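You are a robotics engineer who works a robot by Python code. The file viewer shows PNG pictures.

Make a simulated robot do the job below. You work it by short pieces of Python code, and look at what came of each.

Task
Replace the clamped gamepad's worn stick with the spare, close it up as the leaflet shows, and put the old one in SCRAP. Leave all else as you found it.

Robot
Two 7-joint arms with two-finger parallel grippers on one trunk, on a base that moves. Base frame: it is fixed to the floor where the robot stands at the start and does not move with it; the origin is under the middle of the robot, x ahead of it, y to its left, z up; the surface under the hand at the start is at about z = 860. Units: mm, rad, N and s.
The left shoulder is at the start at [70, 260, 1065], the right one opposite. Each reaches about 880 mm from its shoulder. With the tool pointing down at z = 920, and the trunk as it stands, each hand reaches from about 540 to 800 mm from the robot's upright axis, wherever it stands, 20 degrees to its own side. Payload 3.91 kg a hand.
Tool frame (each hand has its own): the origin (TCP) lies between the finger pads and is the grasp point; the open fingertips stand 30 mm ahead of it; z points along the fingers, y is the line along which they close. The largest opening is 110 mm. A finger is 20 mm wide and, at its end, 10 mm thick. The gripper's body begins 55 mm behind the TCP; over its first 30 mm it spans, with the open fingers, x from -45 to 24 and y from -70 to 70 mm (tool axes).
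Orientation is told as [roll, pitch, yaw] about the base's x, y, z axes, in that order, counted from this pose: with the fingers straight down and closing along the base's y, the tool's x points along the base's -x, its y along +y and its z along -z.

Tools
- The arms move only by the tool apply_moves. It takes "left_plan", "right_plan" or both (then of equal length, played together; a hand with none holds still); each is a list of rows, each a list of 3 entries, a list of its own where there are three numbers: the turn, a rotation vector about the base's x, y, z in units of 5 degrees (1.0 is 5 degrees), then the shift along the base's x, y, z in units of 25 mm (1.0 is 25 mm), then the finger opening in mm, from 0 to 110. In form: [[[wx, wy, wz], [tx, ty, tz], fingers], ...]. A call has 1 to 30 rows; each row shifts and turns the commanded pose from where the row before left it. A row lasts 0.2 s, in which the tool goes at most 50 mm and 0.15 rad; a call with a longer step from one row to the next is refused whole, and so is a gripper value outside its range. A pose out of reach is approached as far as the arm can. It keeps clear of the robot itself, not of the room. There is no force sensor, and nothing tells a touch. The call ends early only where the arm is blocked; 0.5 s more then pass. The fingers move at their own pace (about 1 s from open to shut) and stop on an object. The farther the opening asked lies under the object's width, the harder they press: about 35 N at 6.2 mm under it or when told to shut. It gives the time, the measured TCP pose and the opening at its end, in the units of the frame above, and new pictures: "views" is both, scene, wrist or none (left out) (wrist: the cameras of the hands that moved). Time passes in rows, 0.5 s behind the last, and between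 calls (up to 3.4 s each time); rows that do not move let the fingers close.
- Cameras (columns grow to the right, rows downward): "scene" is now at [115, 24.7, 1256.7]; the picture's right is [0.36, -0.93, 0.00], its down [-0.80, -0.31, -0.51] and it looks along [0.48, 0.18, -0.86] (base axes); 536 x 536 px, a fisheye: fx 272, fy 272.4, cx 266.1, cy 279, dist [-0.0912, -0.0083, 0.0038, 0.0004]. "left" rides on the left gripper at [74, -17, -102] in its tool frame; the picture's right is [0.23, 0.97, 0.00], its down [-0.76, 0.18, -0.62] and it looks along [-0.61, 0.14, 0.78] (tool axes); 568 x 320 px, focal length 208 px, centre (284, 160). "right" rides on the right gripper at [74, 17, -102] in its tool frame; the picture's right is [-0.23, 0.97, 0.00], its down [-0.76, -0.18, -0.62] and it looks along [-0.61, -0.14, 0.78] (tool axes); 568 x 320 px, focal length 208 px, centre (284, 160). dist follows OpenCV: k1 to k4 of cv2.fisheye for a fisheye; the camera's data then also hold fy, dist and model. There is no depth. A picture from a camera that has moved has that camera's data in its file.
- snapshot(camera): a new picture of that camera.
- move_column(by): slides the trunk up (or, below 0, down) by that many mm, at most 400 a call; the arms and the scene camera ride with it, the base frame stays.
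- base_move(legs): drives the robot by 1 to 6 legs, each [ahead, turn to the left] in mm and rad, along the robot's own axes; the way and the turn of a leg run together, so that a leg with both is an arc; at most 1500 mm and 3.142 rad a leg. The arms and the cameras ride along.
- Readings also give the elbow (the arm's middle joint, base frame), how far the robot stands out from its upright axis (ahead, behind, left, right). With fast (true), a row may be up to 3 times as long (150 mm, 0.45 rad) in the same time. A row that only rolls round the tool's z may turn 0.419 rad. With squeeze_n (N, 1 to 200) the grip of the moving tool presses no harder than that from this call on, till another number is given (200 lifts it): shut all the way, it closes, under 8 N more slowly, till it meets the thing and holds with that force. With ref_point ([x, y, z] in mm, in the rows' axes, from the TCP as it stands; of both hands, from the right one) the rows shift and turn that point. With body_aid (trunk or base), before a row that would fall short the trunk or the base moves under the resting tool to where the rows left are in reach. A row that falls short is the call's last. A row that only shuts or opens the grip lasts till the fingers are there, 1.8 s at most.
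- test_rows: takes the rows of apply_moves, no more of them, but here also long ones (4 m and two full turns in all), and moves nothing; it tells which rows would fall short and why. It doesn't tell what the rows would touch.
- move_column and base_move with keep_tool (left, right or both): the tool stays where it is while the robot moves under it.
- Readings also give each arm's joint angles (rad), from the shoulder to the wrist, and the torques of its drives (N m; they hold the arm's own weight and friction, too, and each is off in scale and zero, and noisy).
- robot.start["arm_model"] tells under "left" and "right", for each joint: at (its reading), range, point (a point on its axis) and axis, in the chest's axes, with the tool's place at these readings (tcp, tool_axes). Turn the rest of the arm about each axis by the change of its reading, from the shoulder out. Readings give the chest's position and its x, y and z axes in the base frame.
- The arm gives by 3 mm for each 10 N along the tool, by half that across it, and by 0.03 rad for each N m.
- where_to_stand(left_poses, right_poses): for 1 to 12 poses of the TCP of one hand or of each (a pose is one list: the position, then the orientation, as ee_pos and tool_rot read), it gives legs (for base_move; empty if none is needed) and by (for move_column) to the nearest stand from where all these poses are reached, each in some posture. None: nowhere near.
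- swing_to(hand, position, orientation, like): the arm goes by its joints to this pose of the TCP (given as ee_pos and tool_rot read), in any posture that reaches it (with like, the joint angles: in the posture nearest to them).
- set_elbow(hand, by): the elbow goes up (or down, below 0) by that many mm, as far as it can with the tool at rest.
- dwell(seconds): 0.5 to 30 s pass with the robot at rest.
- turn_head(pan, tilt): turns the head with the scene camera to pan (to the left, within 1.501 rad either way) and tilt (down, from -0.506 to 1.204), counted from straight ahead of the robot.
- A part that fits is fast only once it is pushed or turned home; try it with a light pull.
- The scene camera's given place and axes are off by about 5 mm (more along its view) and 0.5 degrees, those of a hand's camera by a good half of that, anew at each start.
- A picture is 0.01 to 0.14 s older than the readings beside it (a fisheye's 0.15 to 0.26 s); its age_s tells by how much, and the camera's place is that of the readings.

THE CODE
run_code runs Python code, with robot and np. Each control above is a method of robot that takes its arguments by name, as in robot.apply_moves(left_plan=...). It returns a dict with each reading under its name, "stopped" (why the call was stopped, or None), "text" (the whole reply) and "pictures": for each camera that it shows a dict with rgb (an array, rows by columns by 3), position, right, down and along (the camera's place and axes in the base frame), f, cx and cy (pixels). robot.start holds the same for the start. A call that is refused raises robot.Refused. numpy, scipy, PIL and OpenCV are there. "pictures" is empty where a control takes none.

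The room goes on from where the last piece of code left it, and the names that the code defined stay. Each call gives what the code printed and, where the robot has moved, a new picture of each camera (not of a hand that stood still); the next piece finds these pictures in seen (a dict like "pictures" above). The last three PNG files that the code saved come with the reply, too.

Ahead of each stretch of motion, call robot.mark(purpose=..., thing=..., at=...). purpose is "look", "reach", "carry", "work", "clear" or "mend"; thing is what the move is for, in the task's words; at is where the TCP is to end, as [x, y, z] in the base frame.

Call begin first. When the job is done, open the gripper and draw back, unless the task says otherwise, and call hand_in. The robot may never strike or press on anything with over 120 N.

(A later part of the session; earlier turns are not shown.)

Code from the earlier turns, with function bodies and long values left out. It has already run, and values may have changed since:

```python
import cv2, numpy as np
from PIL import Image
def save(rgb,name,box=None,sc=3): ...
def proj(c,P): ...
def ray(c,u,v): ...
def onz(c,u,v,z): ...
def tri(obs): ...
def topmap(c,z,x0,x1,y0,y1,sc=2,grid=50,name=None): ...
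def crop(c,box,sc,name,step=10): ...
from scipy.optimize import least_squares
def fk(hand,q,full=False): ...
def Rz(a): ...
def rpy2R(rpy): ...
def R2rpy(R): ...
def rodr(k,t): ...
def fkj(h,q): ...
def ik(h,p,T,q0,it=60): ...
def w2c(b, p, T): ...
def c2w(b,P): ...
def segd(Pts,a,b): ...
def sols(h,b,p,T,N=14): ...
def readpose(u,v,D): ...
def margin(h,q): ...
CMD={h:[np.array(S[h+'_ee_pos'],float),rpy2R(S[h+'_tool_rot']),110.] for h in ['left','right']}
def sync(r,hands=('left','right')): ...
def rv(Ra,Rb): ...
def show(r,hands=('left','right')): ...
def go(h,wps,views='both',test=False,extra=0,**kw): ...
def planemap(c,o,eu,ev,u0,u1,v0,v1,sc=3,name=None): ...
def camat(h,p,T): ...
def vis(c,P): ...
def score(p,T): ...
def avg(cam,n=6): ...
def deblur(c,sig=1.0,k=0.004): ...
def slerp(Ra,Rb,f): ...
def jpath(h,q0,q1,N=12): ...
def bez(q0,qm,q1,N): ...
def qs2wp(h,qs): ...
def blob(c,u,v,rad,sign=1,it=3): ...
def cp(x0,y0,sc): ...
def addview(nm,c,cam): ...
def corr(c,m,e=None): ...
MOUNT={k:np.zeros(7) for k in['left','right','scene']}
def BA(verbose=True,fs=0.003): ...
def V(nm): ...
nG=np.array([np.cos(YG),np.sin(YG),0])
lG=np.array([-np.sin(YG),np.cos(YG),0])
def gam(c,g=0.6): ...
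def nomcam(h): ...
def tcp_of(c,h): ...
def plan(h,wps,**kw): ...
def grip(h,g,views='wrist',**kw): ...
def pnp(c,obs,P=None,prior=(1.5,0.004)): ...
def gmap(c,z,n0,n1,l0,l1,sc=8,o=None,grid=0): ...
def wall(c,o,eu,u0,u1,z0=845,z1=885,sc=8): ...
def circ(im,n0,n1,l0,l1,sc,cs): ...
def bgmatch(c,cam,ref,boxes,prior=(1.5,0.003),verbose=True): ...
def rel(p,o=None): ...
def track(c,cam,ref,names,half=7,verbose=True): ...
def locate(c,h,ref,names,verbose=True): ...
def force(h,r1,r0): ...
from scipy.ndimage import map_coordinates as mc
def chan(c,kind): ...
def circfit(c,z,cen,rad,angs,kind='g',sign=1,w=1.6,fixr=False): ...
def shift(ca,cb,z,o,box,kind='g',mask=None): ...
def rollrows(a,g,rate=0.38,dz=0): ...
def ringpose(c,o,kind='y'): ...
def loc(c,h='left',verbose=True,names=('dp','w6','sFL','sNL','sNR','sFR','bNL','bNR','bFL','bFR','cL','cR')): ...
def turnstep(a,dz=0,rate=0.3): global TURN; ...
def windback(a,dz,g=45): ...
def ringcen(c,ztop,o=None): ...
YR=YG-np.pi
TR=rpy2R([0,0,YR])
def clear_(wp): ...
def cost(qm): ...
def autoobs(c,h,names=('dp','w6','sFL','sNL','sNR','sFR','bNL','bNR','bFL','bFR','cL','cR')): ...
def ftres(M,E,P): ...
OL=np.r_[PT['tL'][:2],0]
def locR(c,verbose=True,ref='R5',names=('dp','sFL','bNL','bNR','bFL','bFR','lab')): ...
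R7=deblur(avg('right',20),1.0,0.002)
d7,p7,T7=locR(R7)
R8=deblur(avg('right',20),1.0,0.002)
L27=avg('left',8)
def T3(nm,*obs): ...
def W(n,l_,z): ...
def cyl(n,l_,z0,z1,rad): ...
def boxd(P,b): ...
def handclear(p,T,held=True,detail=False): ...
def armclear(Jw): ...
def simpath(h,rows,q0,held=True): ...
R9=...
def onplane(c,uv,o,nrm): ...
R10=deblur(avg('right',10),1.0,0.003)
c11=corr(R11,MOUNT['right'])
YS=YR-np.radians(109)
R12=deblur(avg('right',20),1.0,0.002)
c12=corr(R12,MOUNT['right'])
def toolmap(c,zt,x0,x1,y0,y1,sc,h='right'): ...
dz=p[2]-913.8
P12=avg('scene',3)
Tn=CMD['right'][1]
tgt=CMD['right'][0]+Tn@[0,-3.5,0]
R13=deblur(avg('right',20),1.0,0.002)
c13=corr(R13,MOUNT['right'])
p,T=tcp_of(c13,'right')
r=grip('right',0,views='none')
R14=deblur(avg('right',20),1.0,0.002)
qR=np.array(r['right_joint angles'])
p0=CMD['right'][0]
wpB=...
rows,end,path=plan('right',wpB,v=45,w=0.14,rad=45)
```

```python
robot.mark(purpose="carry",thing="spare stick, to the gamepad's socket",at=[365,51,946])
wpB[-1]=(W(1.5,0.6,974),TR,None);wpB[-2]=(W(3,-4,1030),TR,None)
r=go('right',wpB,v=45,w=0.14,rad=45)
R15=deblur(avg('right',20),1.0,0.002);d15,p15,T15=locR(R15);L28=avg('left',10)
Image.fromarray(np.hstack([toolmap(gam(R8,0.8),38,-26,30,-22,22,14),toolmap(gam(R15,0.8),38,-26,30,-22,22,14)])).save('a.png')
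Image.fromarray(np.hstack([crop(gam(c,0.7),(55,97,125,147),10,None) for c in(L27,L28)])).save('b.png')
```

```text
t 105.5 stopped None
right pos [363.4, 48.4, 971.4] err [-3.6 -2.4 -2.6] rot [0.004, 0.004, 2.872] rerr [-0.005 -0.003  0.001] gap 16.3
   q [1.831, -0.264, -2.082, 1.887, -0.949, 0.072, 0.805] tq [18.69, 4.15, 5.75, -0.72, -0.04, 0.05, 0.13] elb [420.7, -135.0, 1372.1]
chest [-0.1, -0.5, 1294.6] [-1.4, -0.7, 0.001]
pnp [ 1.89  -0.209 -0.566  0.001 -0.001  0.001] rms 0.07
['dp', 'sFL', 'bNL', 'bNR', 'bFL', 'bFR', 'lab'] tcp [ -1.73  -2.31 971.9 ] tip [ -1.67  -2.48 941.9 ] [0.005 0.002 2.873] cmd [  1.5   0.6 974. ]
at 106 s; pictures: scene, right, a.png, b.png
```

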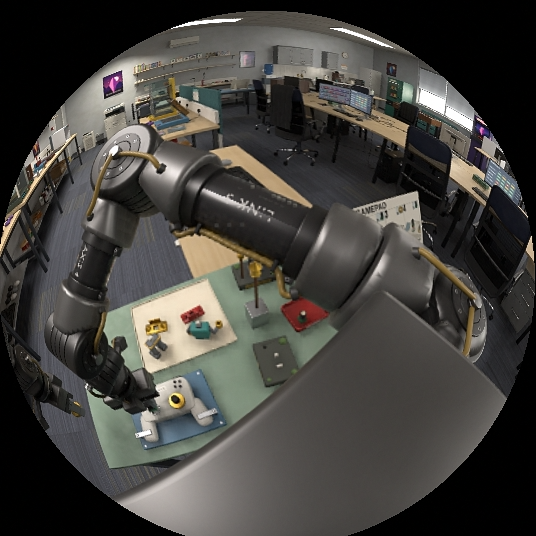

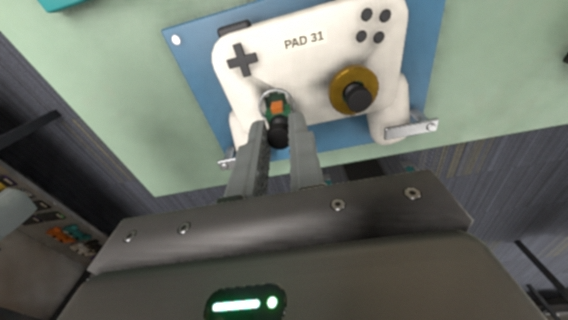

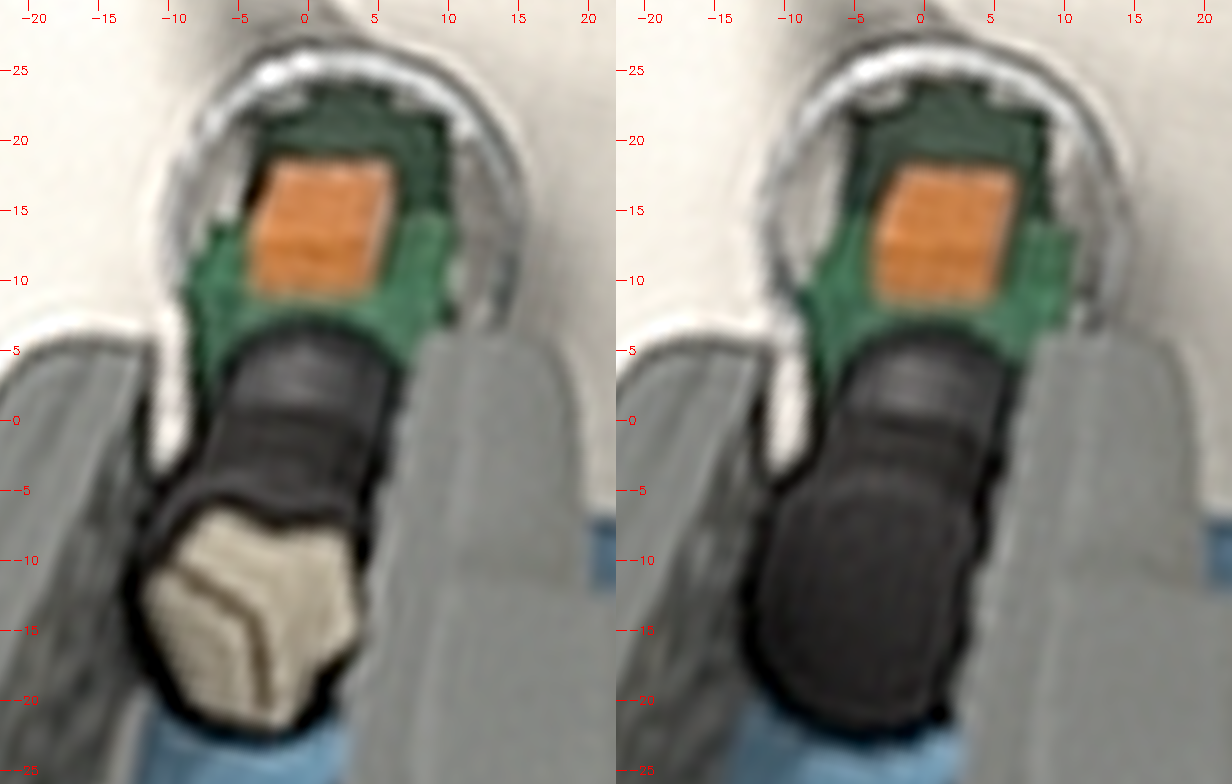

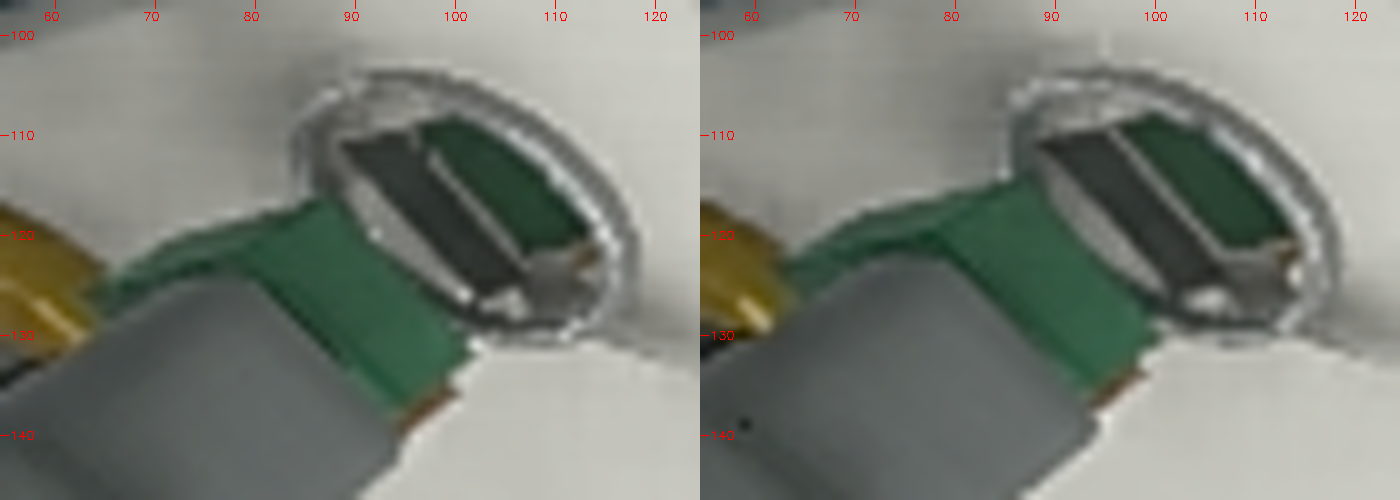

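```python
cT=corr(nomcam('right'),MOUNT['right'])
def edgept(c,kind,P0_,dirv,sign,w=1.8):
    g=chan(c,kind);s=np.arange(-w,w,0.05);uv=proj(cT,P0_+s[:,None]*np.array(dirv));v=mc(g,[uv[:,1],uv[:,0]],order=3);dv=sign*np.gradient(v);i=dv.argmax()
    m=np.clip(dv-0.5*dv[i],0,None)*(abs(s-s[i])<0.9);return (m*s).sum()/m.sum()
def chan(c,kind):
    a=c.get('f32',c['rgb']).astype(np.float32)
    if kind=='o':return (a[...,0]-a[...,1])/(a.sum(2)+20)
    if kind=='gn':return (2*a[...,1]-a[...,0]-a[...,2])/(a.sum(2)+20)
    return {'g':a.mean(2),'y':a[...,0]-a[...,2],'t':a[...,1]-a[...,0],'gr':a[...,1]-(a[...,0]+a[...,2])/2}[kind]
def rigid(ca,cb,kind,boxes):
    ga,gb=chan(ca,kind),chan(cb,kind);Ps=[]
    for (z,x0,x1,y0,y1) in boxes:
        X,Y=np.meshgrid(np.arange(x0,x1,0.25),np.arange(y0,y1,0.25));Ps.append(np.c_[X.ravel(),Y.ravel(),np.full(X.size,z)])
    def smp(g,P):
        uv=proj(cT,P);v=mc(g,[uv[:,1],uv[:,0]],order=3);return (v-v.mean())/v.std()
    A=[smp(ga,P) for P in Ps]
    s=least_squares(lambda x:np.concatenate([smp(gb,P@Rz(x[2]/57.3).T+[x[0],x[1],0])-a for P,a in zip(Ps,A)]),[0.01,0.01,0.01],loss='soft_l1',f_scale=0.3);return s.x.round(2),np.sqrt(np.mean(s.fun**2)).round(2)
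for nm,a,b in[('R8-R15',R8,R15),('R7-R15',R7,R15),('R7-R8',R7,R8),('R9-R14',R9,R14),('R10-R13',R10,R13),('R14-R15',R14,R15),('R13-R14',R13,R14)]:
    print(nm,'tab+dome',rigid(a,b,'gr',[(38,7,13,-6.5,7.5),(38,2.5,8,-7,7)]),'tab only',rigid(a,b,'gr',[(38,7,13,-6.5,7.5)]))
for nm,c in[('R10',R10),('R13',R13),('R12',R12)]:
    z=38+(24.2 if nm=='R12' else 0);y0=10.2 if nm!='R12' else 6.5
    xs=np.arange(-7.5,9,1.);ys=[y0+edgept(c,'gn',np.array([x,y0,z]),[0,1,0],-1) for x in xs];k=np.polyfit(xs,ys,1);print(nm,'right edge angle',np.degrees(k[0]).round(2),k[1].round(2))
for nm,c in[('R8',R8),('R15',R15),('R9',R9),('R14',R14)]:
    ys=np.arange(-1.5,5,0.5);xs=[18.4+edgept(c,'o',np.array([18.4,y,38]),[1,0,0],-1) for y in ys];k=np.polyfit(ys,xs,1)
    ys2=np.arange(-2.5,4,0.5);xs2=[8.6+edgept(c,'o',np.array([8.6,y,38]),[1,0,0],1) for y in ys2];k2=np.polyfit(ys2,xs2,1)
    L_=np.mean([-4+edgept(c,'o',np.array([x,-4,38]),[0,1,0],1) for x in(10,11,12)]);R_=np.mean([5.3+edgept(c,'o',np.array([x,5.3,38]),[0,1,0],-1) for x in(10,11,12)])
    print(nm,'tab front',-np.degrees(k[0]).round(1),np.mean(xs).round(2),'back',-np.degrees(k2[0]).round(1),np.mean(xs2).round(2),'mid y',((L_+R_)/2).round(2),'w',(R_-L_).round(2))
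```

```text
R8-R15 tab+dome (array([-0.43,  0.34,  0.88]), np.float32(0.1)) tab only (array([-0.51,  0.61, -0.35]), np.float32(0.07))
R7-R15 tab+dome (array([-0.3 ,  0.26,  1.89]), np.float32(0.28)) tab only (array([-0.29,  1.44, -3.15]), np.float32(0.38))
R7-R8 tab+dome (array([ 0.12, -0.06,  0.82]), np.float32(0.26)) tab only (array([ 0.2 ,  0.92, -3.4 ]), np.float32(0.35))
R9-R14 tab+dome (array([-0.21,  0.05,  1.74]), np.float32(0.15)) tab only (array([-0.23,  0.85, -1.81]), np.float32(0.15))
R10-R13 tab+dome (array([-0.15, -0.08,  1.17]), np.float32(0.27)) tab only (array([ 0.  ,  0.95, -3.52]), np.float32(0.34))
R14-R15 tab+dome (array([-0.17,  0.17, -0.75]), np.float32(0.13)) tab only (array([-0.  , -0.18,  0.91]), np.float32(0.12))
R13-R14 tab+dome (array([ 0.16, -0.18,  1.77]), np.float32(0.19)) tab only (array([ 0.05, -0.5 ,  3.38]), np.float32(0.15))
R10 right edge angle -0.62 10.76
R13 right edge angle 2.65 10.05
R12 right edge angle 2.15 6.52
R8 tab front 1.6 19.13 back 0.1 8.88 mid y 0.4 w 9.94
R15 tab front 1.4 18.61 back 1.6 8.42 mid y 0.91 w 9.93
code85:5: RuntimeWarning: invalid value encountered in scalar divide
  m=np.clip(dv-0.5*dv[i],0,None)*(abs(s-s[i])<0.9);return (m*s).sum()/m.sum()
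R9 tab front nan nan back 2.3 8.7 mid y 0.43 w 10.08
R14 tab front -4.2 18.25 back 2.9 8.29 mid y 1.01 w 9.59
at 106 s; pictures: none, as the robot has not moved
```

```python
def modpos(p,T): return rel(p+T@[-0.35,0.15,44])-[-0.37,-0.19,0]
print(modpos(p15,T15))
e=modpos(p15,T15)
r=go('right',[(CMD['right'][0]-e[0]*nG*0.85-e[1]*lG*0.85+[0,0,-11.5],Rz(0.028)@CMD['right'][1],None)],n=3,views='none')
R16=deblur(avg('right',12),1.0,0.002);d,p,T=locR(R16);print('module off',modpos(p,T),'yaw',R2rpy(T)[2]);L29=avg('left',8)
Image.fromarray(np.hstack([toolmap(gam(R16,0.8),50,-10,26,-20,20,16),crop(gam(L29,0.7),(65,97,125,133),16,None)])).save('a.png')
```

```text
[ -1.62  -2.52 927.9 ]
t 106.4 stopped None
right pos [368.4, 50.5, 960.3] err [-0.5 -2.  -2.2] rot [0.003, 0.0, 2.898] rerr [-0.003  0.001 -0.001] gap 16.3
   q [1.777, -0.255, -2.061, 1.852, -1.0, 0.052, 0.742] tq [18.21, 2.88, 5.35, -0.57, 0.01, 0.06, 0.08] elb [422.9, -139.8, 1353.4]
chest [1.1, -0.7, 1293.7] [-1.4, -0.7, 0.001]
pnp [ 1.205  1.482  0.358  0.001 -0.     0.001] rms 0.06
['dp', 'sFL', 'bNL', 'bNR', 'bFL', 'bFR', 'lab'] tcp [  1.73   1.18 961.19] tip [  1.74   1.08 931.19] [0.003 0.    2.897] cmd [  2.88   2.74 962.5 ]
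module off [  1.77   1.07 917.19] yaw 2.897274737314731
at 106 s; pictures: scene, right, a.png
```

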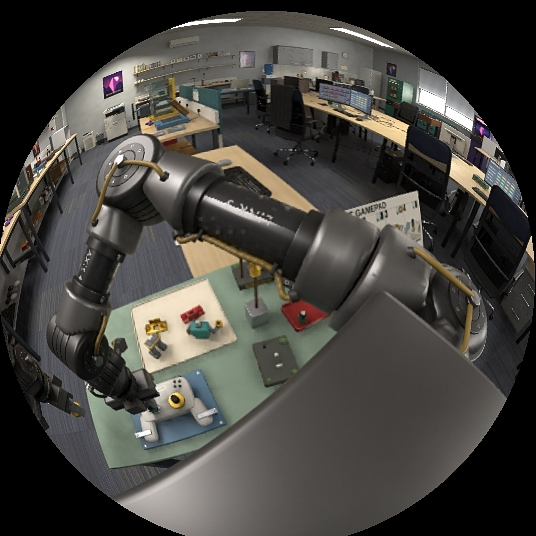

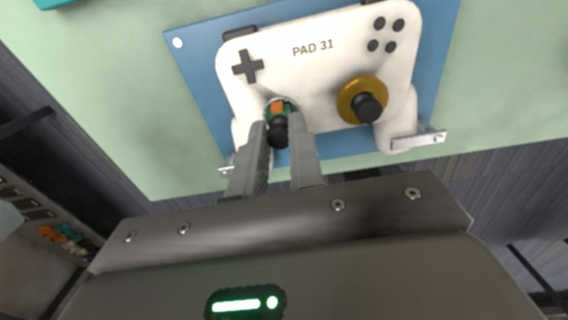

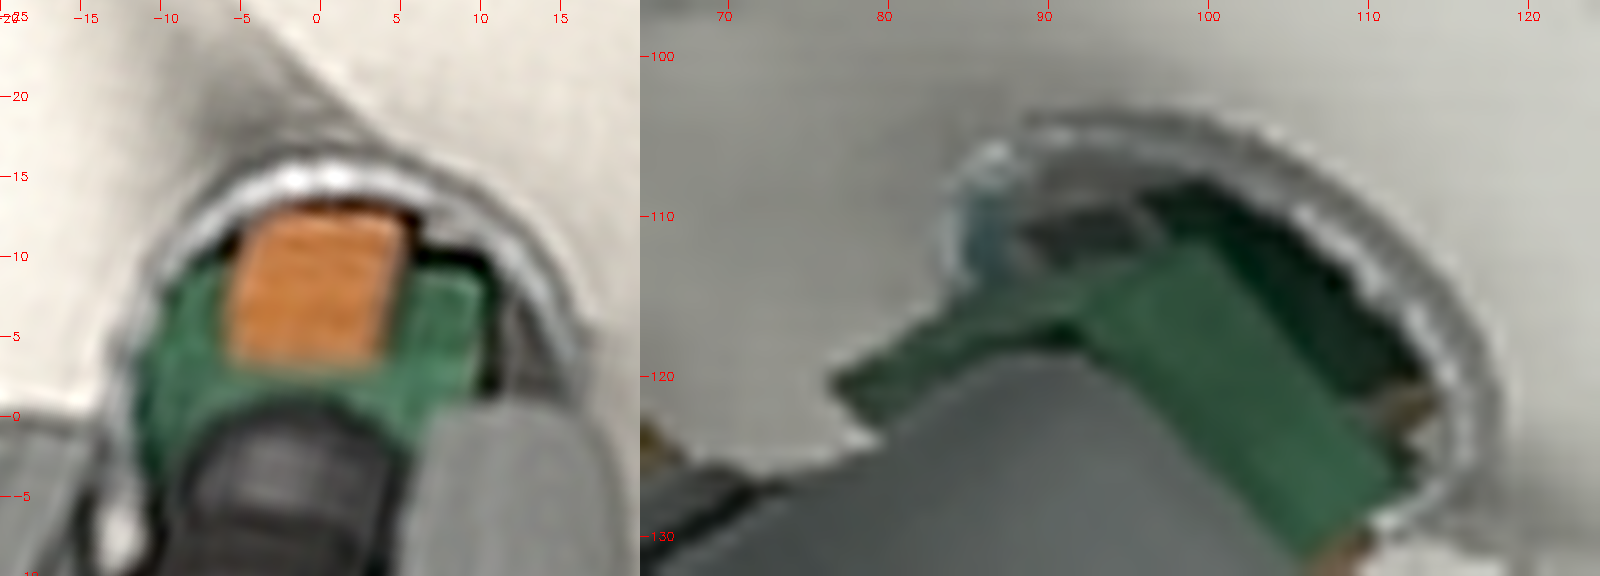

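```python
e=modpos(p,T)
r=go('right',[(CMD['right'][0]-e[0]*nG*0.9-e[1]*lG*0.9+[0,0,-3],Rz(0.004)@CMD['right'][1],None)],n=2,views='none');RR0=r
R16=deblur(avg('right',12),1.0,0.002);d,p,T=locR(R16);print('module off',modpos(p,T),'yaw',R2rpy(T)[2]);L29=avg('left',8)
Image.fromarray(np.hstack([toolmap(gam(R16,0.8),50,-10,26,-20,20,16),crop(gam(L29,0.7),(65,97,125,133),16,None)])).save('a.png')
```

```text
t 107.2 stopped None
right pos [365.6, 51.8, 958.1] err [-1.5 -0.2 -1.4] rot [0.005, 0.0, 2.906] rerr [-0.005  0.001  0.003] gap 16.3
   q [1.772, -0.258, -2.065, 1.854, -0.998, 0.044, 0.74] tq [18.15, 2.54, 5.56, -0.43, -0.07, 0.1, 0.08] elb [424.5, -135.1, 1350.2]
chest [0.7, -0.6, 1293.7] [-1.4, -0.7, 0.001]
pnp [ 0.5   -0.245 -1.503  0.    -0.     0.001] rms 0.05
['dp', 'sFL', 'bNL', 'bNR', 'bFL', 'bFR', 'lab'] tcp [ -1.12   0.77 958.45] tip [ -1.08   0.64 928.45] [0.004 0.001 2.906] cmd [  1.28   1.78 959.5 ]
module off [ -1.04   0.61 914.45] yaw 2.905744981098251
at 107 s; pictures: scene, a.png
```

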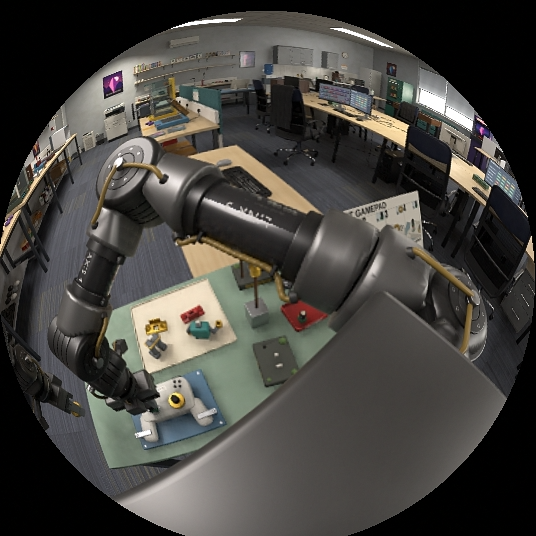

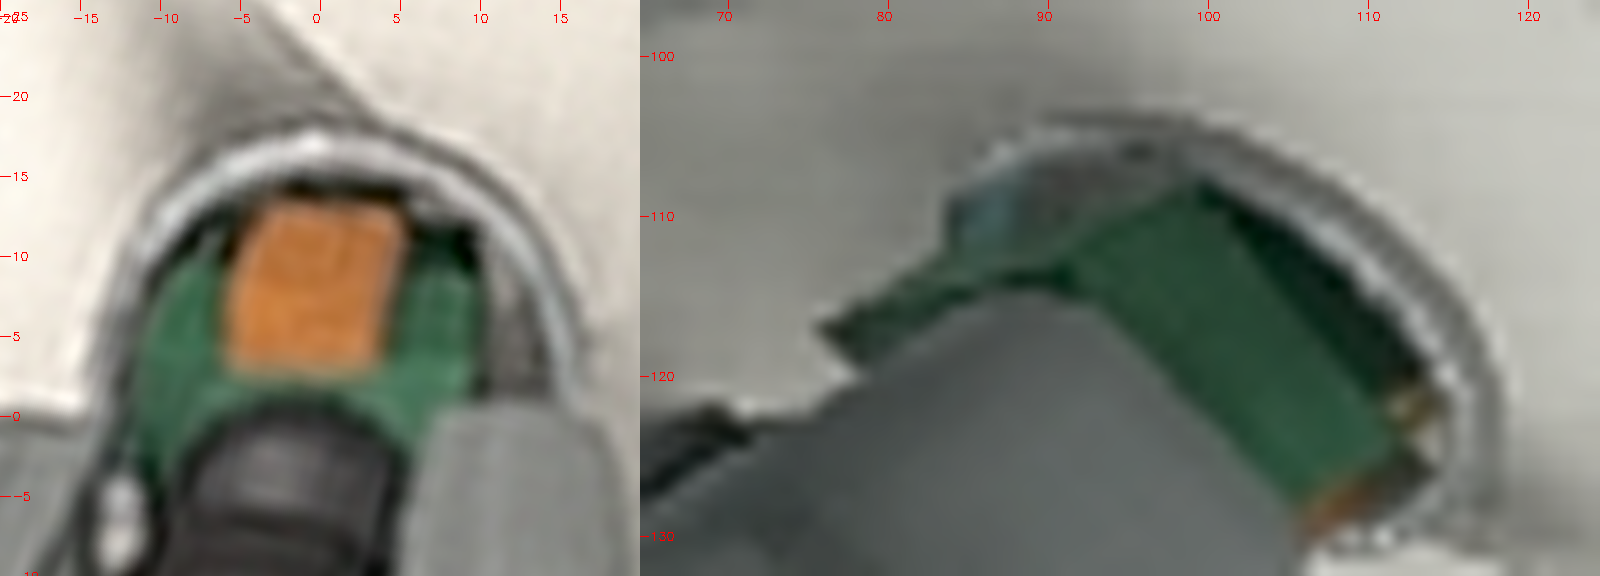

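```python
def stepR(dn,dl,dz,n=2,dyaw=0,pic=True):
    r=go('right',[(CMD['right'][0]+dn*nG+dl*lG+[0,0,dz],Rz(dyaw)@CMD['right'][1],None)],n=n,views='none');print('F',force('right',r,RR0))
    c=deblur(avg('right',10),1.0,0.002);d,p,T=locR(c);print('module off',modpos(p,T),'yaw',R2rpy(T)[2].round(4),'in hand',rigid(R15,c,'gr',[(38,7,13,-6.5,7.5),(38,2.5,8,-7,7)]))
    if pic:
        L=avg('left',6);Image.fromarray(np.hstack([toolmap(gam(c,0.8),44,-26,26,-20,20,12),crop(gam(L,0.7),(65,97,125,136),16,None)])).save('a.png')
    return r,d,p,T
r,d,p,T=stepR(0.55,-0.5,-2.2)
```

```text
t 107.8 stopped None
right pos [365.0, 53.0, 956.5] err [-2.5  1.7 -0.8] rot [0.005, 0.0, 2.906] rerr [-0.005  0.001  0.003] gap 16.3
   q [1.768, -0.258, -2.068, 1.852, -0.998, 0.042, 0.738] tq [18.08, 2.45, 5.85, -0.75, -0.08, 0.08, 0.13] elb [423.1, -138.2, 1350.2]
chest [0.9, -0.7, 1293.7] [-1.4, -0.7, 0.001]
F (array([0.1, 0.3, 0.5]), array([-0.29, -0.13,  0.12, -0.2 , -0.04,  0.03,  0.05]), 0.05)
pnp [-0.209 -0.06   0.594  0.     0.     0.001] rms 0.04
['dp', 'sFL', 'bNL', 'bNR', 'bFL', 'bFR', 'lab'] tcp [ -0.59   0.48 956.86] tip [ -0.6    0.34 926.86] [ 0.004 -0.001  2.906] cmd [  1.83   1.28 957.3 ]
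module off [ -0.58   0.3  912.86] yaw 2.906 in hand (array([ 0.13, -0.06,  0.39]), np.float32(0.1))
at 108 s; pictures: scene, a.png
```

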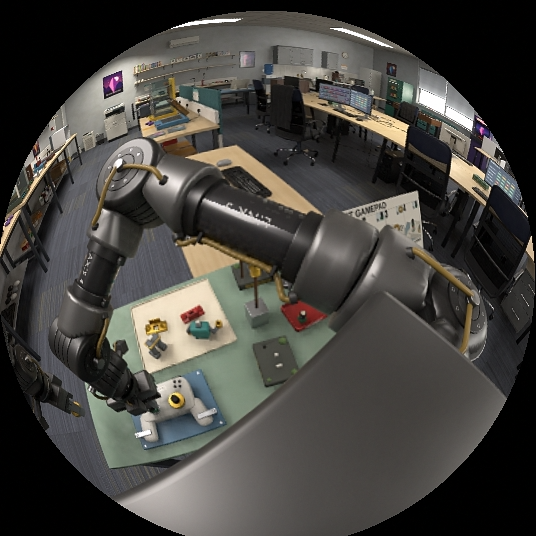

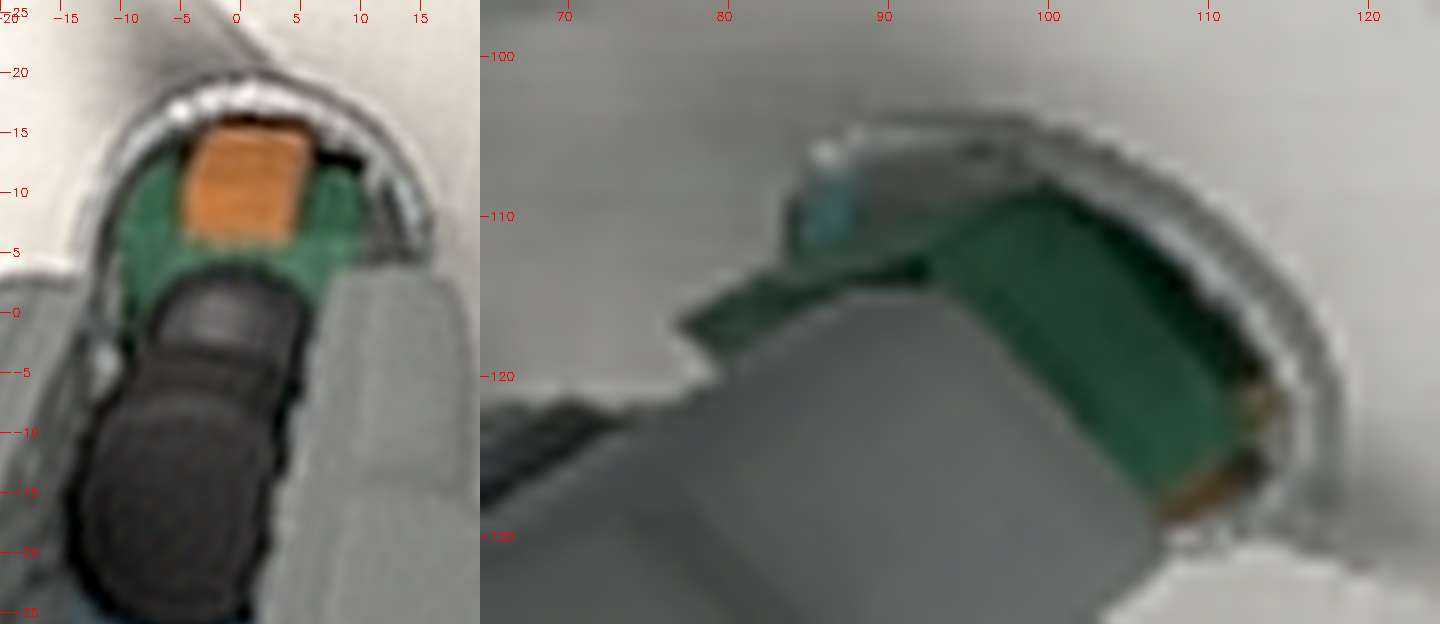

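```python
robot.mark(purpose="work",thing="spare stick into its socket",at=[365,51,946])
r,d,p,T=stepR(0.35,-0.25,-6,n=4)
```

```text
t 109.0 stopped None
right pos [365.8, 51.1, 949.7] err [-2.   0.1 -1.6] rot [0.005, 0.0, 2.906] rerr [-0.005  0.001  0.003] gap 16.3
   q [1.754, -0.26, -2.079, 1.843, -0.995, 0.031, 0.73] tq [18.14, 2.21, 5.89, -0.95, -0.04, 0.17, 0.09] elb [423.7, -136.3, 1342.9]
chest [1.0, -0.6, 1293.7] [-1.4, -0.7, 0.001]
F (array([-0.1,  0.3,  0.7]), array([-0.21, -0.3 ,  0.07, -0.45, -0.04,  0.1 ,  0.01]), 0.01)
pnp [ 1.161 -0.18  -0.216  0.    -0.     0.001] rms 0.07
['dp', 'sFL', 'bNL', 'bNR', 'bFL', 'bFR', 'lab'] tcp [  0.03   0.44 950.44] tip [  0.02   0.31 920.44] [ 0.004 -0.     2.906] cmd [  2.18   1.03 951.3 ]
module off [  0.04   0.28 906.44] yaw 2.906 in hand (array([-0.01, -0.2 , -0.1 ]), np.float32(0.17))
at 109 s; pictures: scene, right, a.png
```

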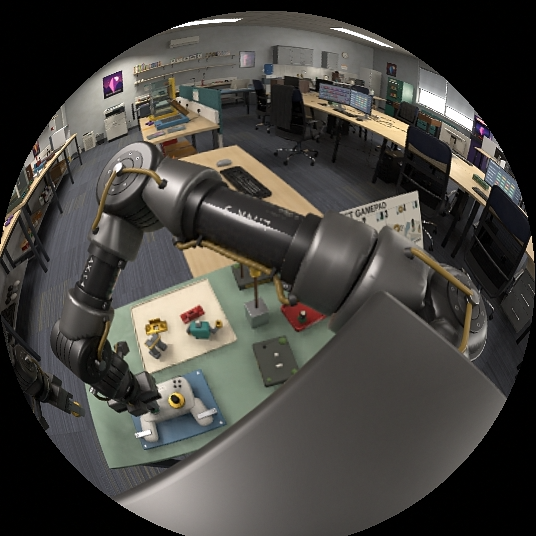

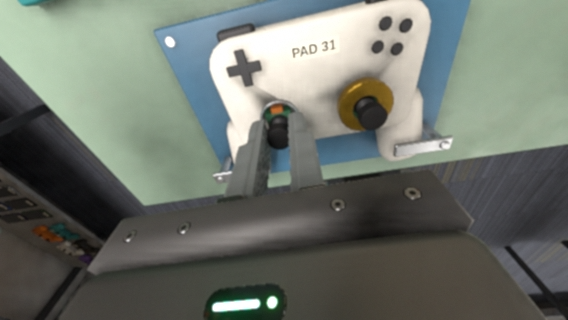

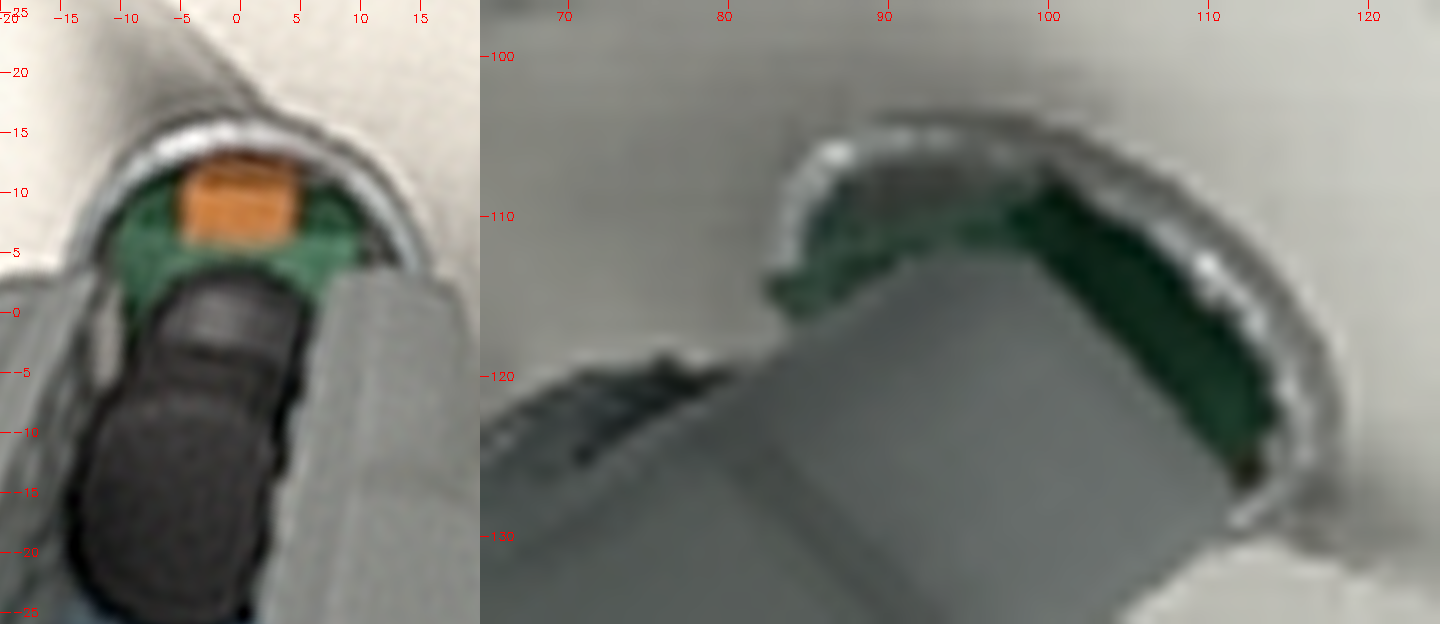

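```python
r,d,p,T=stepR(0,-0.1,-9,n=5)
R17=d
Image.fromarray(np.hstack([gmap(gam(x,0.8),908,-22,22,-20,20,14,OL,5) for x in(d7,d)])).save('b.png')
```

```text
t 110.1 stopped None
right pos [366.4, 49.9, 948.1] err [-1.3 -1.   5.8] rot [-0.001, -0.002, 2.907] rerr [0.001 0.002 0.004] gap 16.3
   q [1.742, -0.257, -2.086, 1.84, -0.99, 0.017, 0.723] tq [13.97, 1.79, 2.38, -0.08, -0.42, 0.42, 0.07] elb [425.9, -138.5, 1339.7]
chest [-0.9, 0.6, 1293.2] [-1.4, -0.7, 0.001]
F (array([ -0.1,  -1.7, -12.5]), array([-0.26, -0.28,  0.11, -0.38, -0.05,  0.08, -0.01]), -0.01)
pnp [ 1.082  0.21   0.122  0.001 -0.     0.001] rms 0.07
['dp', 'sFL', 'bNL', 'bNR', 'bFL', 'bFR', 'lab'] tcp [  0.    -0.09 946.1 ] tip [  0.02  -0.05 916.1 ] [-0.002  0.001  2.907] cmd [  2.18   0.93 942.3 ]
module off [  0.06   0.   902.1 ] yaw 2.9067 in hand (array([-0.09, -0.12, -0.9 ]), np.float32(0.29))
at 110 s; pictures: scene, right, a.png, b.png
```

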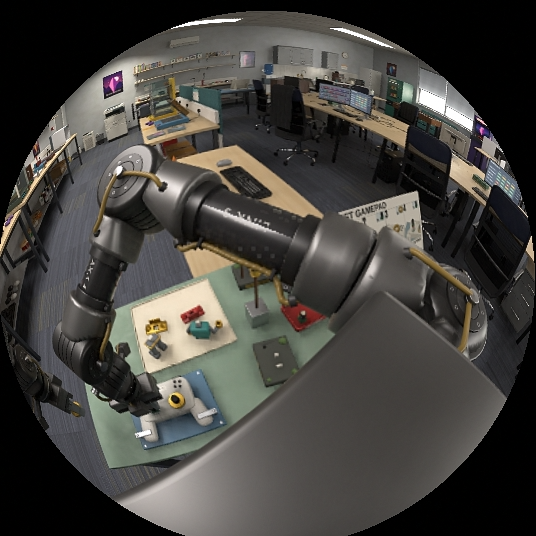

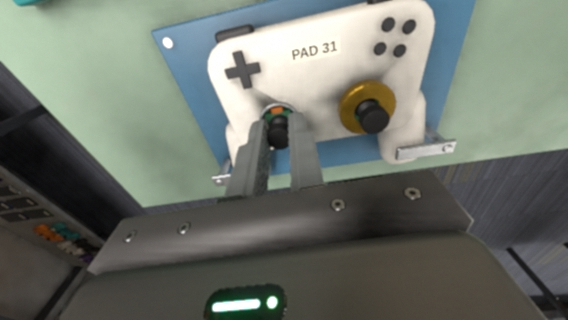

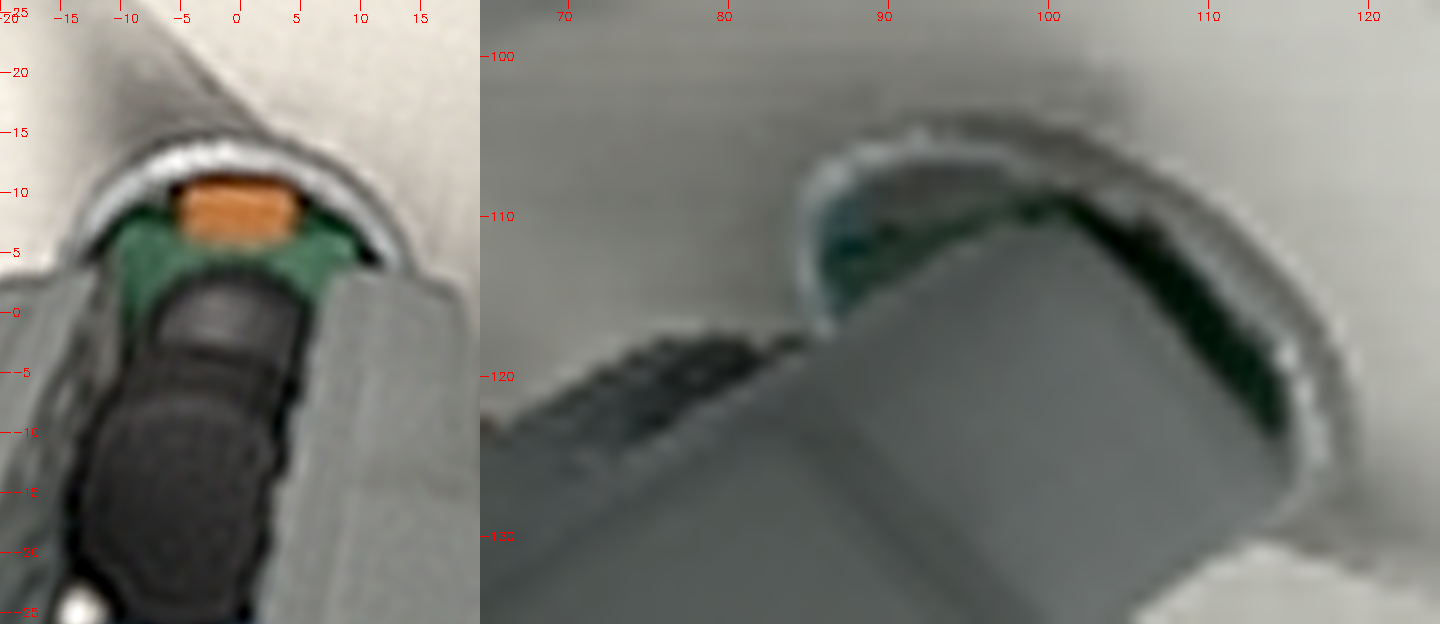

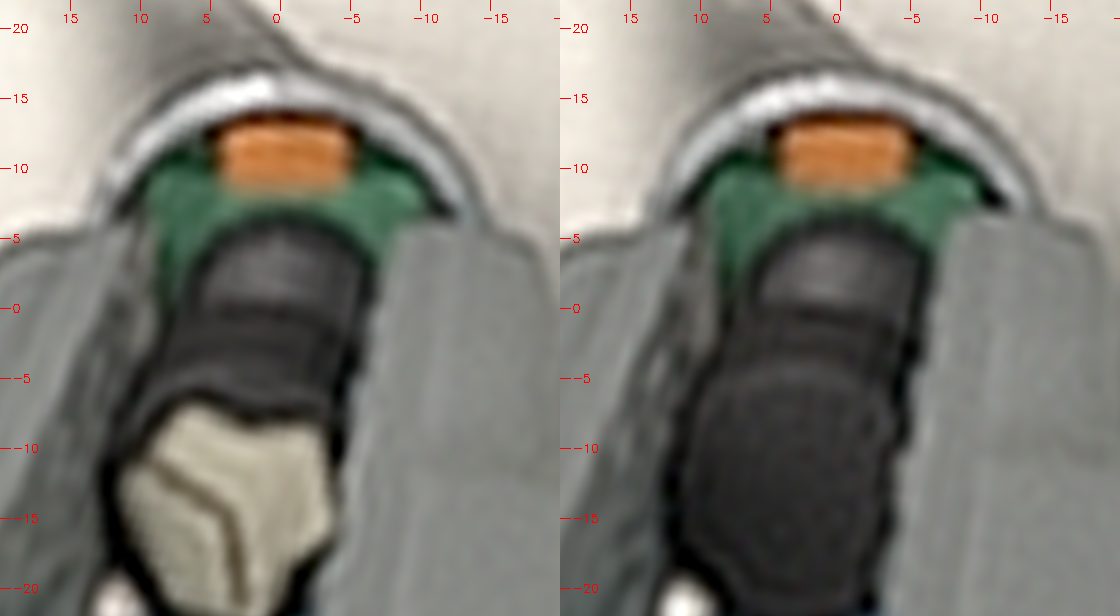

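```python
r,d,p,T=stepR(0,0,7.0,n=3)
Image.fromarray(np.hstack([gmap(gam(x,0.8),908,-22,22,-20,20,14,OL,5) for x in(R17,d)])).save('b.png')
```

```text
t 111.0 stopped None
right pos [366.2, 51.7, 949.2] err [-1.5  0.8 -0.1] rot [0.0, -0.002, 2.905] rerr [0.    0.002 0.002] gap 16.3
   q [1.749, -0.257, -2.079, 1.845, -0.995, 0.026, 0.728] tq [19.01, 2.33, 5.35, 0.0, -0.56, 0.54, 0.11] elb [428.7, -133.8, 1341.1]
chest [-0.0, 1.5, 1293.4] [-1.4, -0.7, 0.001]
F (array([-0.3, -2.7,  3.1]), array([ 0.29, -0.65, -0.08, -0.23, -0.03,  0.05,  0.03]), 0.03)
pnp [ 0.553  0.056 -0.15   0.    -0.    -0.   ] rms 0.05
['dp', 'sFL', 'bNL', 'bNR', 'bFL', 'bFR', 'lab'] tcp [  0.57   0.08 949.45] tip [  0.56   0.02 919.45] [ 0.002 -0.     2.907] cmd [  2.18   0.93 949.3 ]
module off [  0.58   0.02 905.45] yaw 2.907 in hand (array([-0.14, -0.04, -0.79]), np.float32(0.15))
at 111 s; pictures: scene, right, a.png, b.png
```

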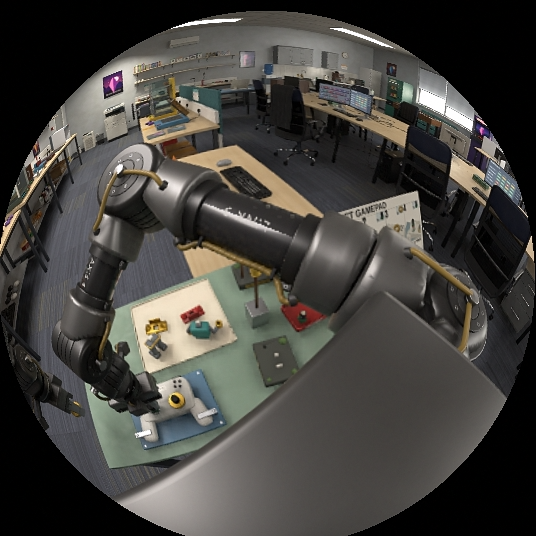

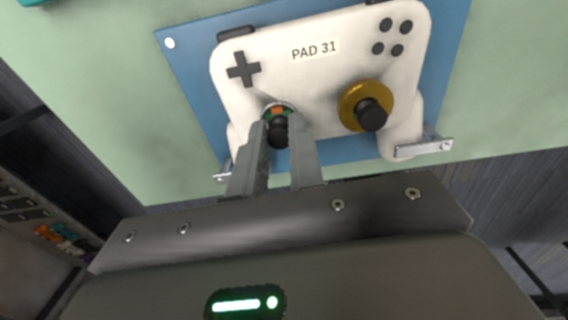

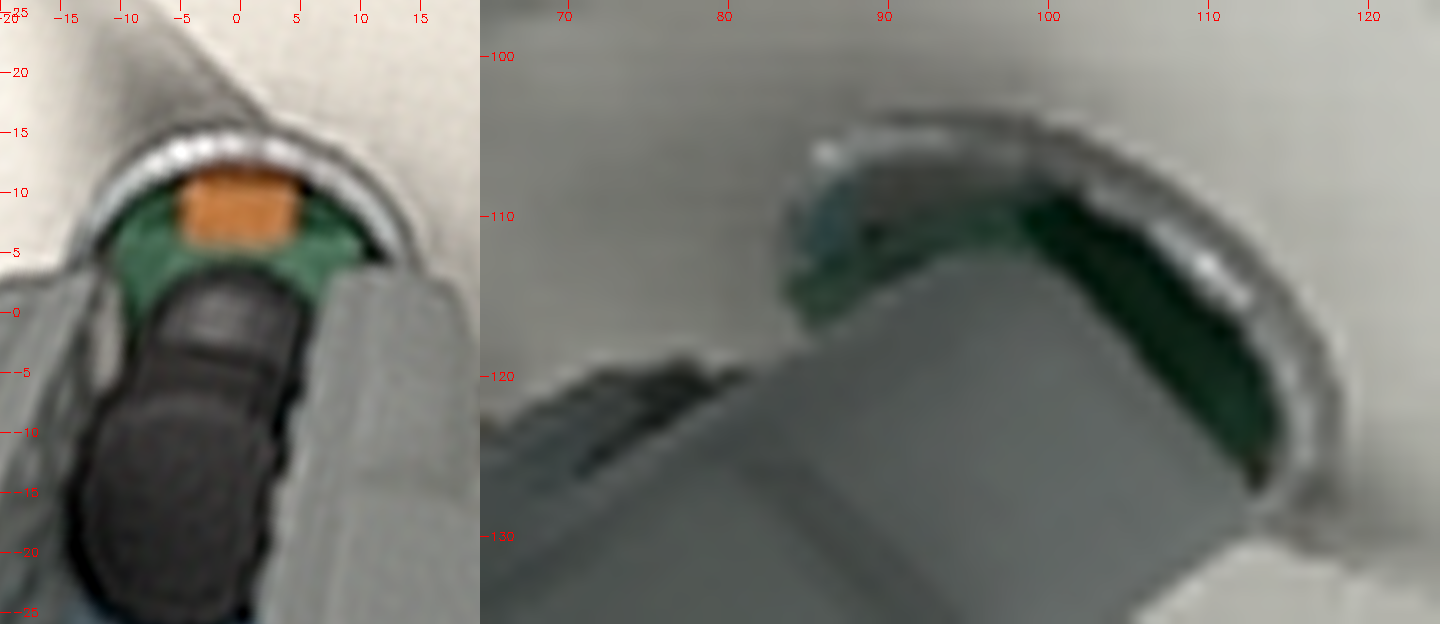

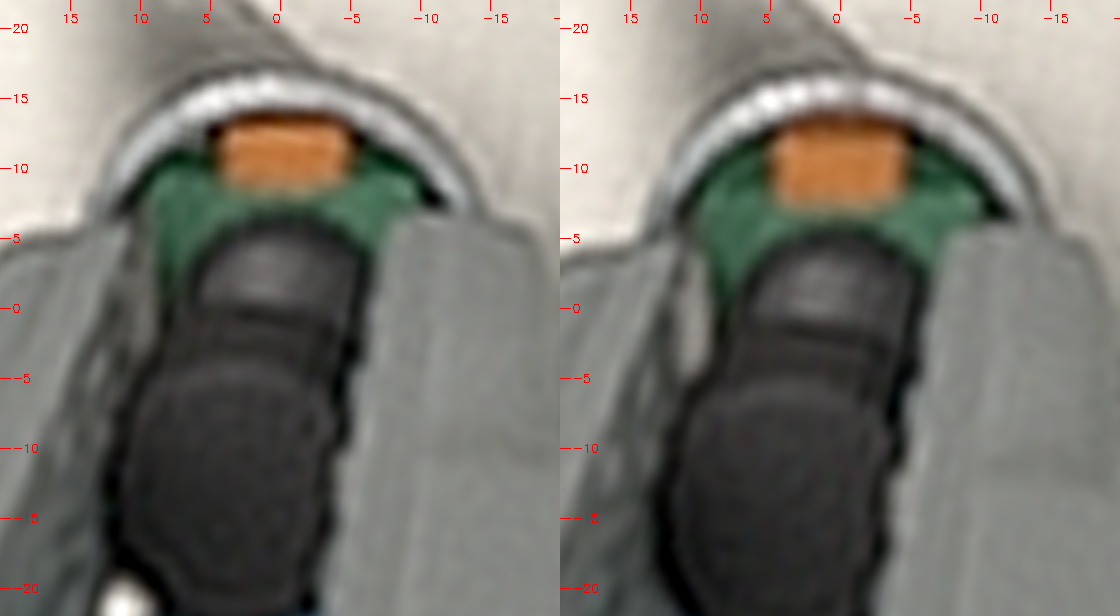

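```python
def depth(ca,cb):
    a=shift(ca,cb,908,OL,(2.5,10.5,-7,7),'gr');b=shift(ca,cb,907,OL,(-17,18,-17,17),'g',mask=lambda N,L:(abs(np.hypot(N,L)-15.8)<1.5)&(N>9))
    return 'module',a,'collar',b,'dz',round(-(a[0])*(cb['position'][2]-908)/((cb['position']-OL)@nG-7),2)
print(depth(d7,R17),depth(d7,d))
robot.mark(purpose="mend",thing="spare stick into its socket",at=[365,51,946])
r,d,p,T=stepR(-0.3,0,10.5,n=3,pic=False)
r,d,p,T=stepR(0,0,-3.5,n=2)
```

```text
('module', array([0.13, 0.04]), 'collar', array([-0.01,  0.04]), 'dz', np.float64(-0.27)) ('module', array([-1.05,  0.43]), 'collar', array([-0.01,  0.18]), 'dz', np.float64(2.21))
t 111.9 stopped None
right pos [365.5, 48.9, 959.3] err [-1.9 -2.1 -0.5] rot [0.003, 0.0, 2.907] rerr [-0.003  0.001  0.004] gap 16.3
   q [1.77, -0.25, -2.059, 1.862, -1.007, 0.042, 0.738] tq [18.41, 2.92, 6.06, -1.06, -0.16, 0.22, 0.06] elb [425.6, -141.8, 1352.4]
chest [-0.1, 1.0, 1293.5] [-1.4, -0.7, 0.001]
F (array([ 0.2, -0.1,  2.2]), array([-0.45,  0.15,  0.11, -0.54, -0.02,  0.13, -0.02]), -0.02)
pnp [ 1.176  0.14   1.687  0.001 -0.     0.001] rms 0.07
['dp', 'sFL', 'bNL', 'bNR', 'bFL', 'bFR', 'lab'] tcp [ -0.03  -1.72 959.88] tip [  0.03  -1.88 929.88] [0.005 0.002 2.906] cmd [  1.88   0.93 959.8 ]
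module off [  0.08  -1.93 915.88] yaw 2.9064 in hand (array([ 0.1 , -0.27,  0.96]), np.float32(0.08))
t 112.6 stopped None
right pos [365.7, 48.8, 956.3] err [-1.7 -2.2  0. ] rot [0.005, 0.003, 2.907] rerr [-0.006 -0.002  0.004] gap 16.3
   q [1.765, -0.253, -2.065, 1.854, -1.007, 0.038, 0.735] tq [16.15, 1.66, 4.77, -0.34, 0.32, 0.29, 0.14] elb [424.6, -139.3, 1346.7]
chest [-1.2, -1.1, 1294.2] [-1.4, -0.7, 0.001]
F (array([-1.3,  0.6, -5.6]), array([ 0.05,  0.01, -0.06, -0.3 ,  0.02,  0.08,  0.06]), 0.06)
pnp [ 0.845 -0.548 -0.068  0.    -0.     0.001] rms 0.05
['dp', 'sFL', 'bNL', 'bNR', 'bFL', 'bFR', 'lab'] tcp [  0.29  -0.81 957.17] tip [  0.37  -0.99 927.17] [0.006 0.002 2.906] cmd [  1.88   0.93 956.3 ]
module off [  0.43  -1.04 913.17] yaw 2.9059 in hand (array([ 0.09, -0.11,  0.46]), np.float32(0.08))
at 113 s; pictures: scene, right, a.png
```

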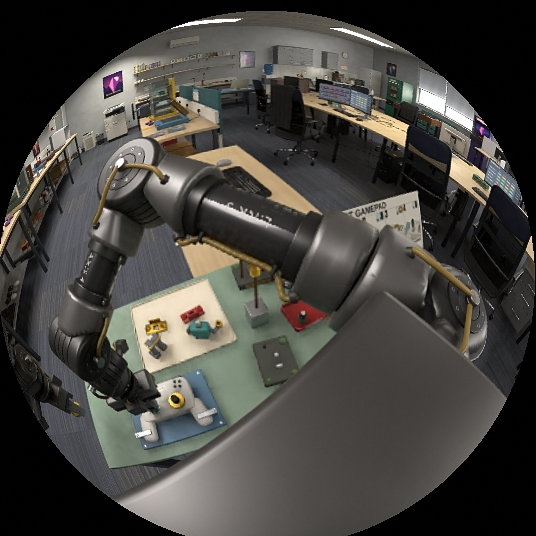

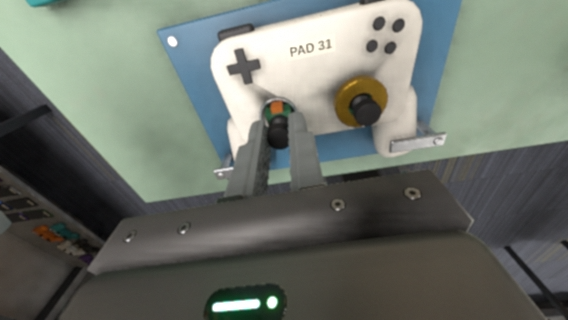

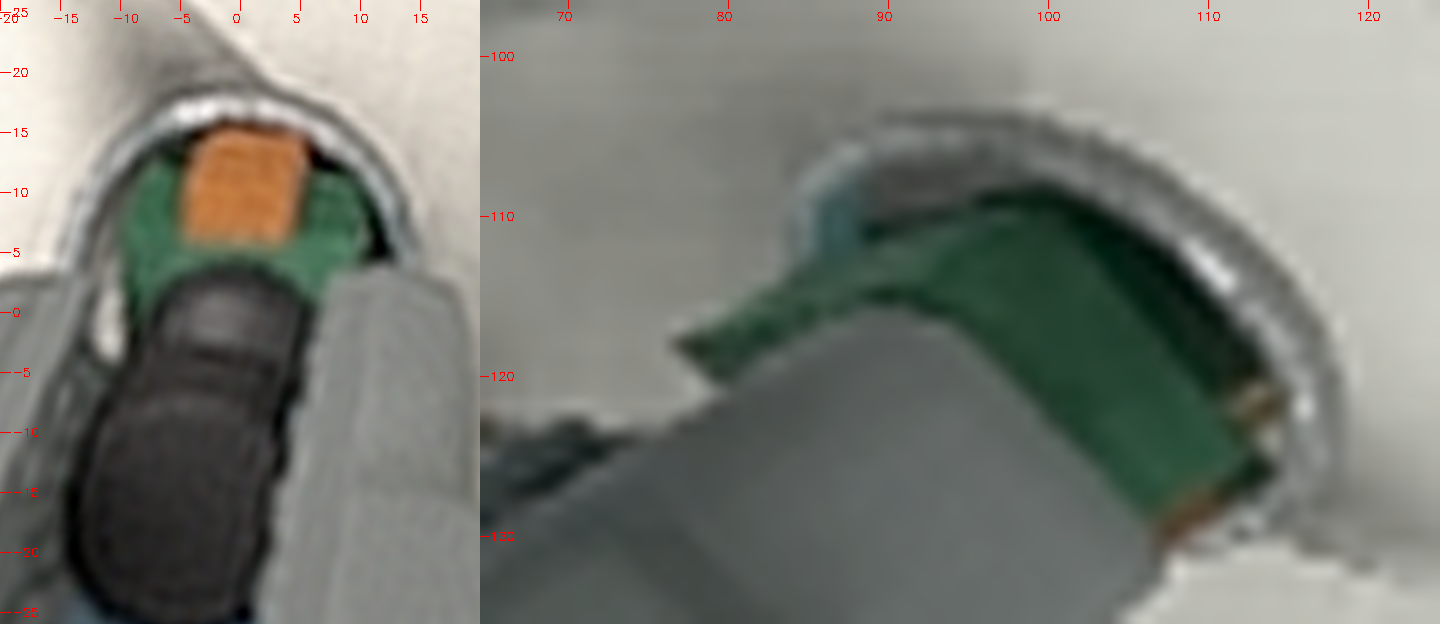

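```python
r,d,p,T=stepR(-0.2,1.2,1.0,n=1)
```

```text
t 112.9 stopped None
right pos [366.8, 50.8, 956.5] err [-0.8 -1.4 -0.8] rot [0.002, -0.001, 2.906] rerr [-0.002  0.001  0.003] gap 16.3
   q [1.761, -0.255, -2.065, 1.854, -1.005, 0.037, 0.735] tq [17.89, 2.41, 6.14, -0.81, -0.05, 0.22, 0.06] elb [425.1, -139.1, 1349.2]
chest [-0.7, -0.7, 1293.9] [-1.4, -0.7, 0.001]
F (array([-0.3,  0.1,  1.3]), array([-0.54, -0.08,  0.19, -0.42, -0.06,  0.08, -0.02]), -0.02)
pnp [ 0.88   0.431  0.144  0.001 -0.     0.   ] rms 0.07
['dp', 'sFL', 'bNL', 'bNR', 'bFL', 'bFR', 'lab'] tcp [ -0.08  -0.18 955.7 ] tip [ -0.05  -0.32 925.7 ] [0.005 0.001 2.906] cmd [  1.68   2.13 957.3 ]
module off [ -0.01  -0.35 911.71] yaw 2.9061 in hand (array([ 0.06, -0.1 ,  0.14]), np.float32(0.09))
at 113 s; pictures: scene, a.png
```

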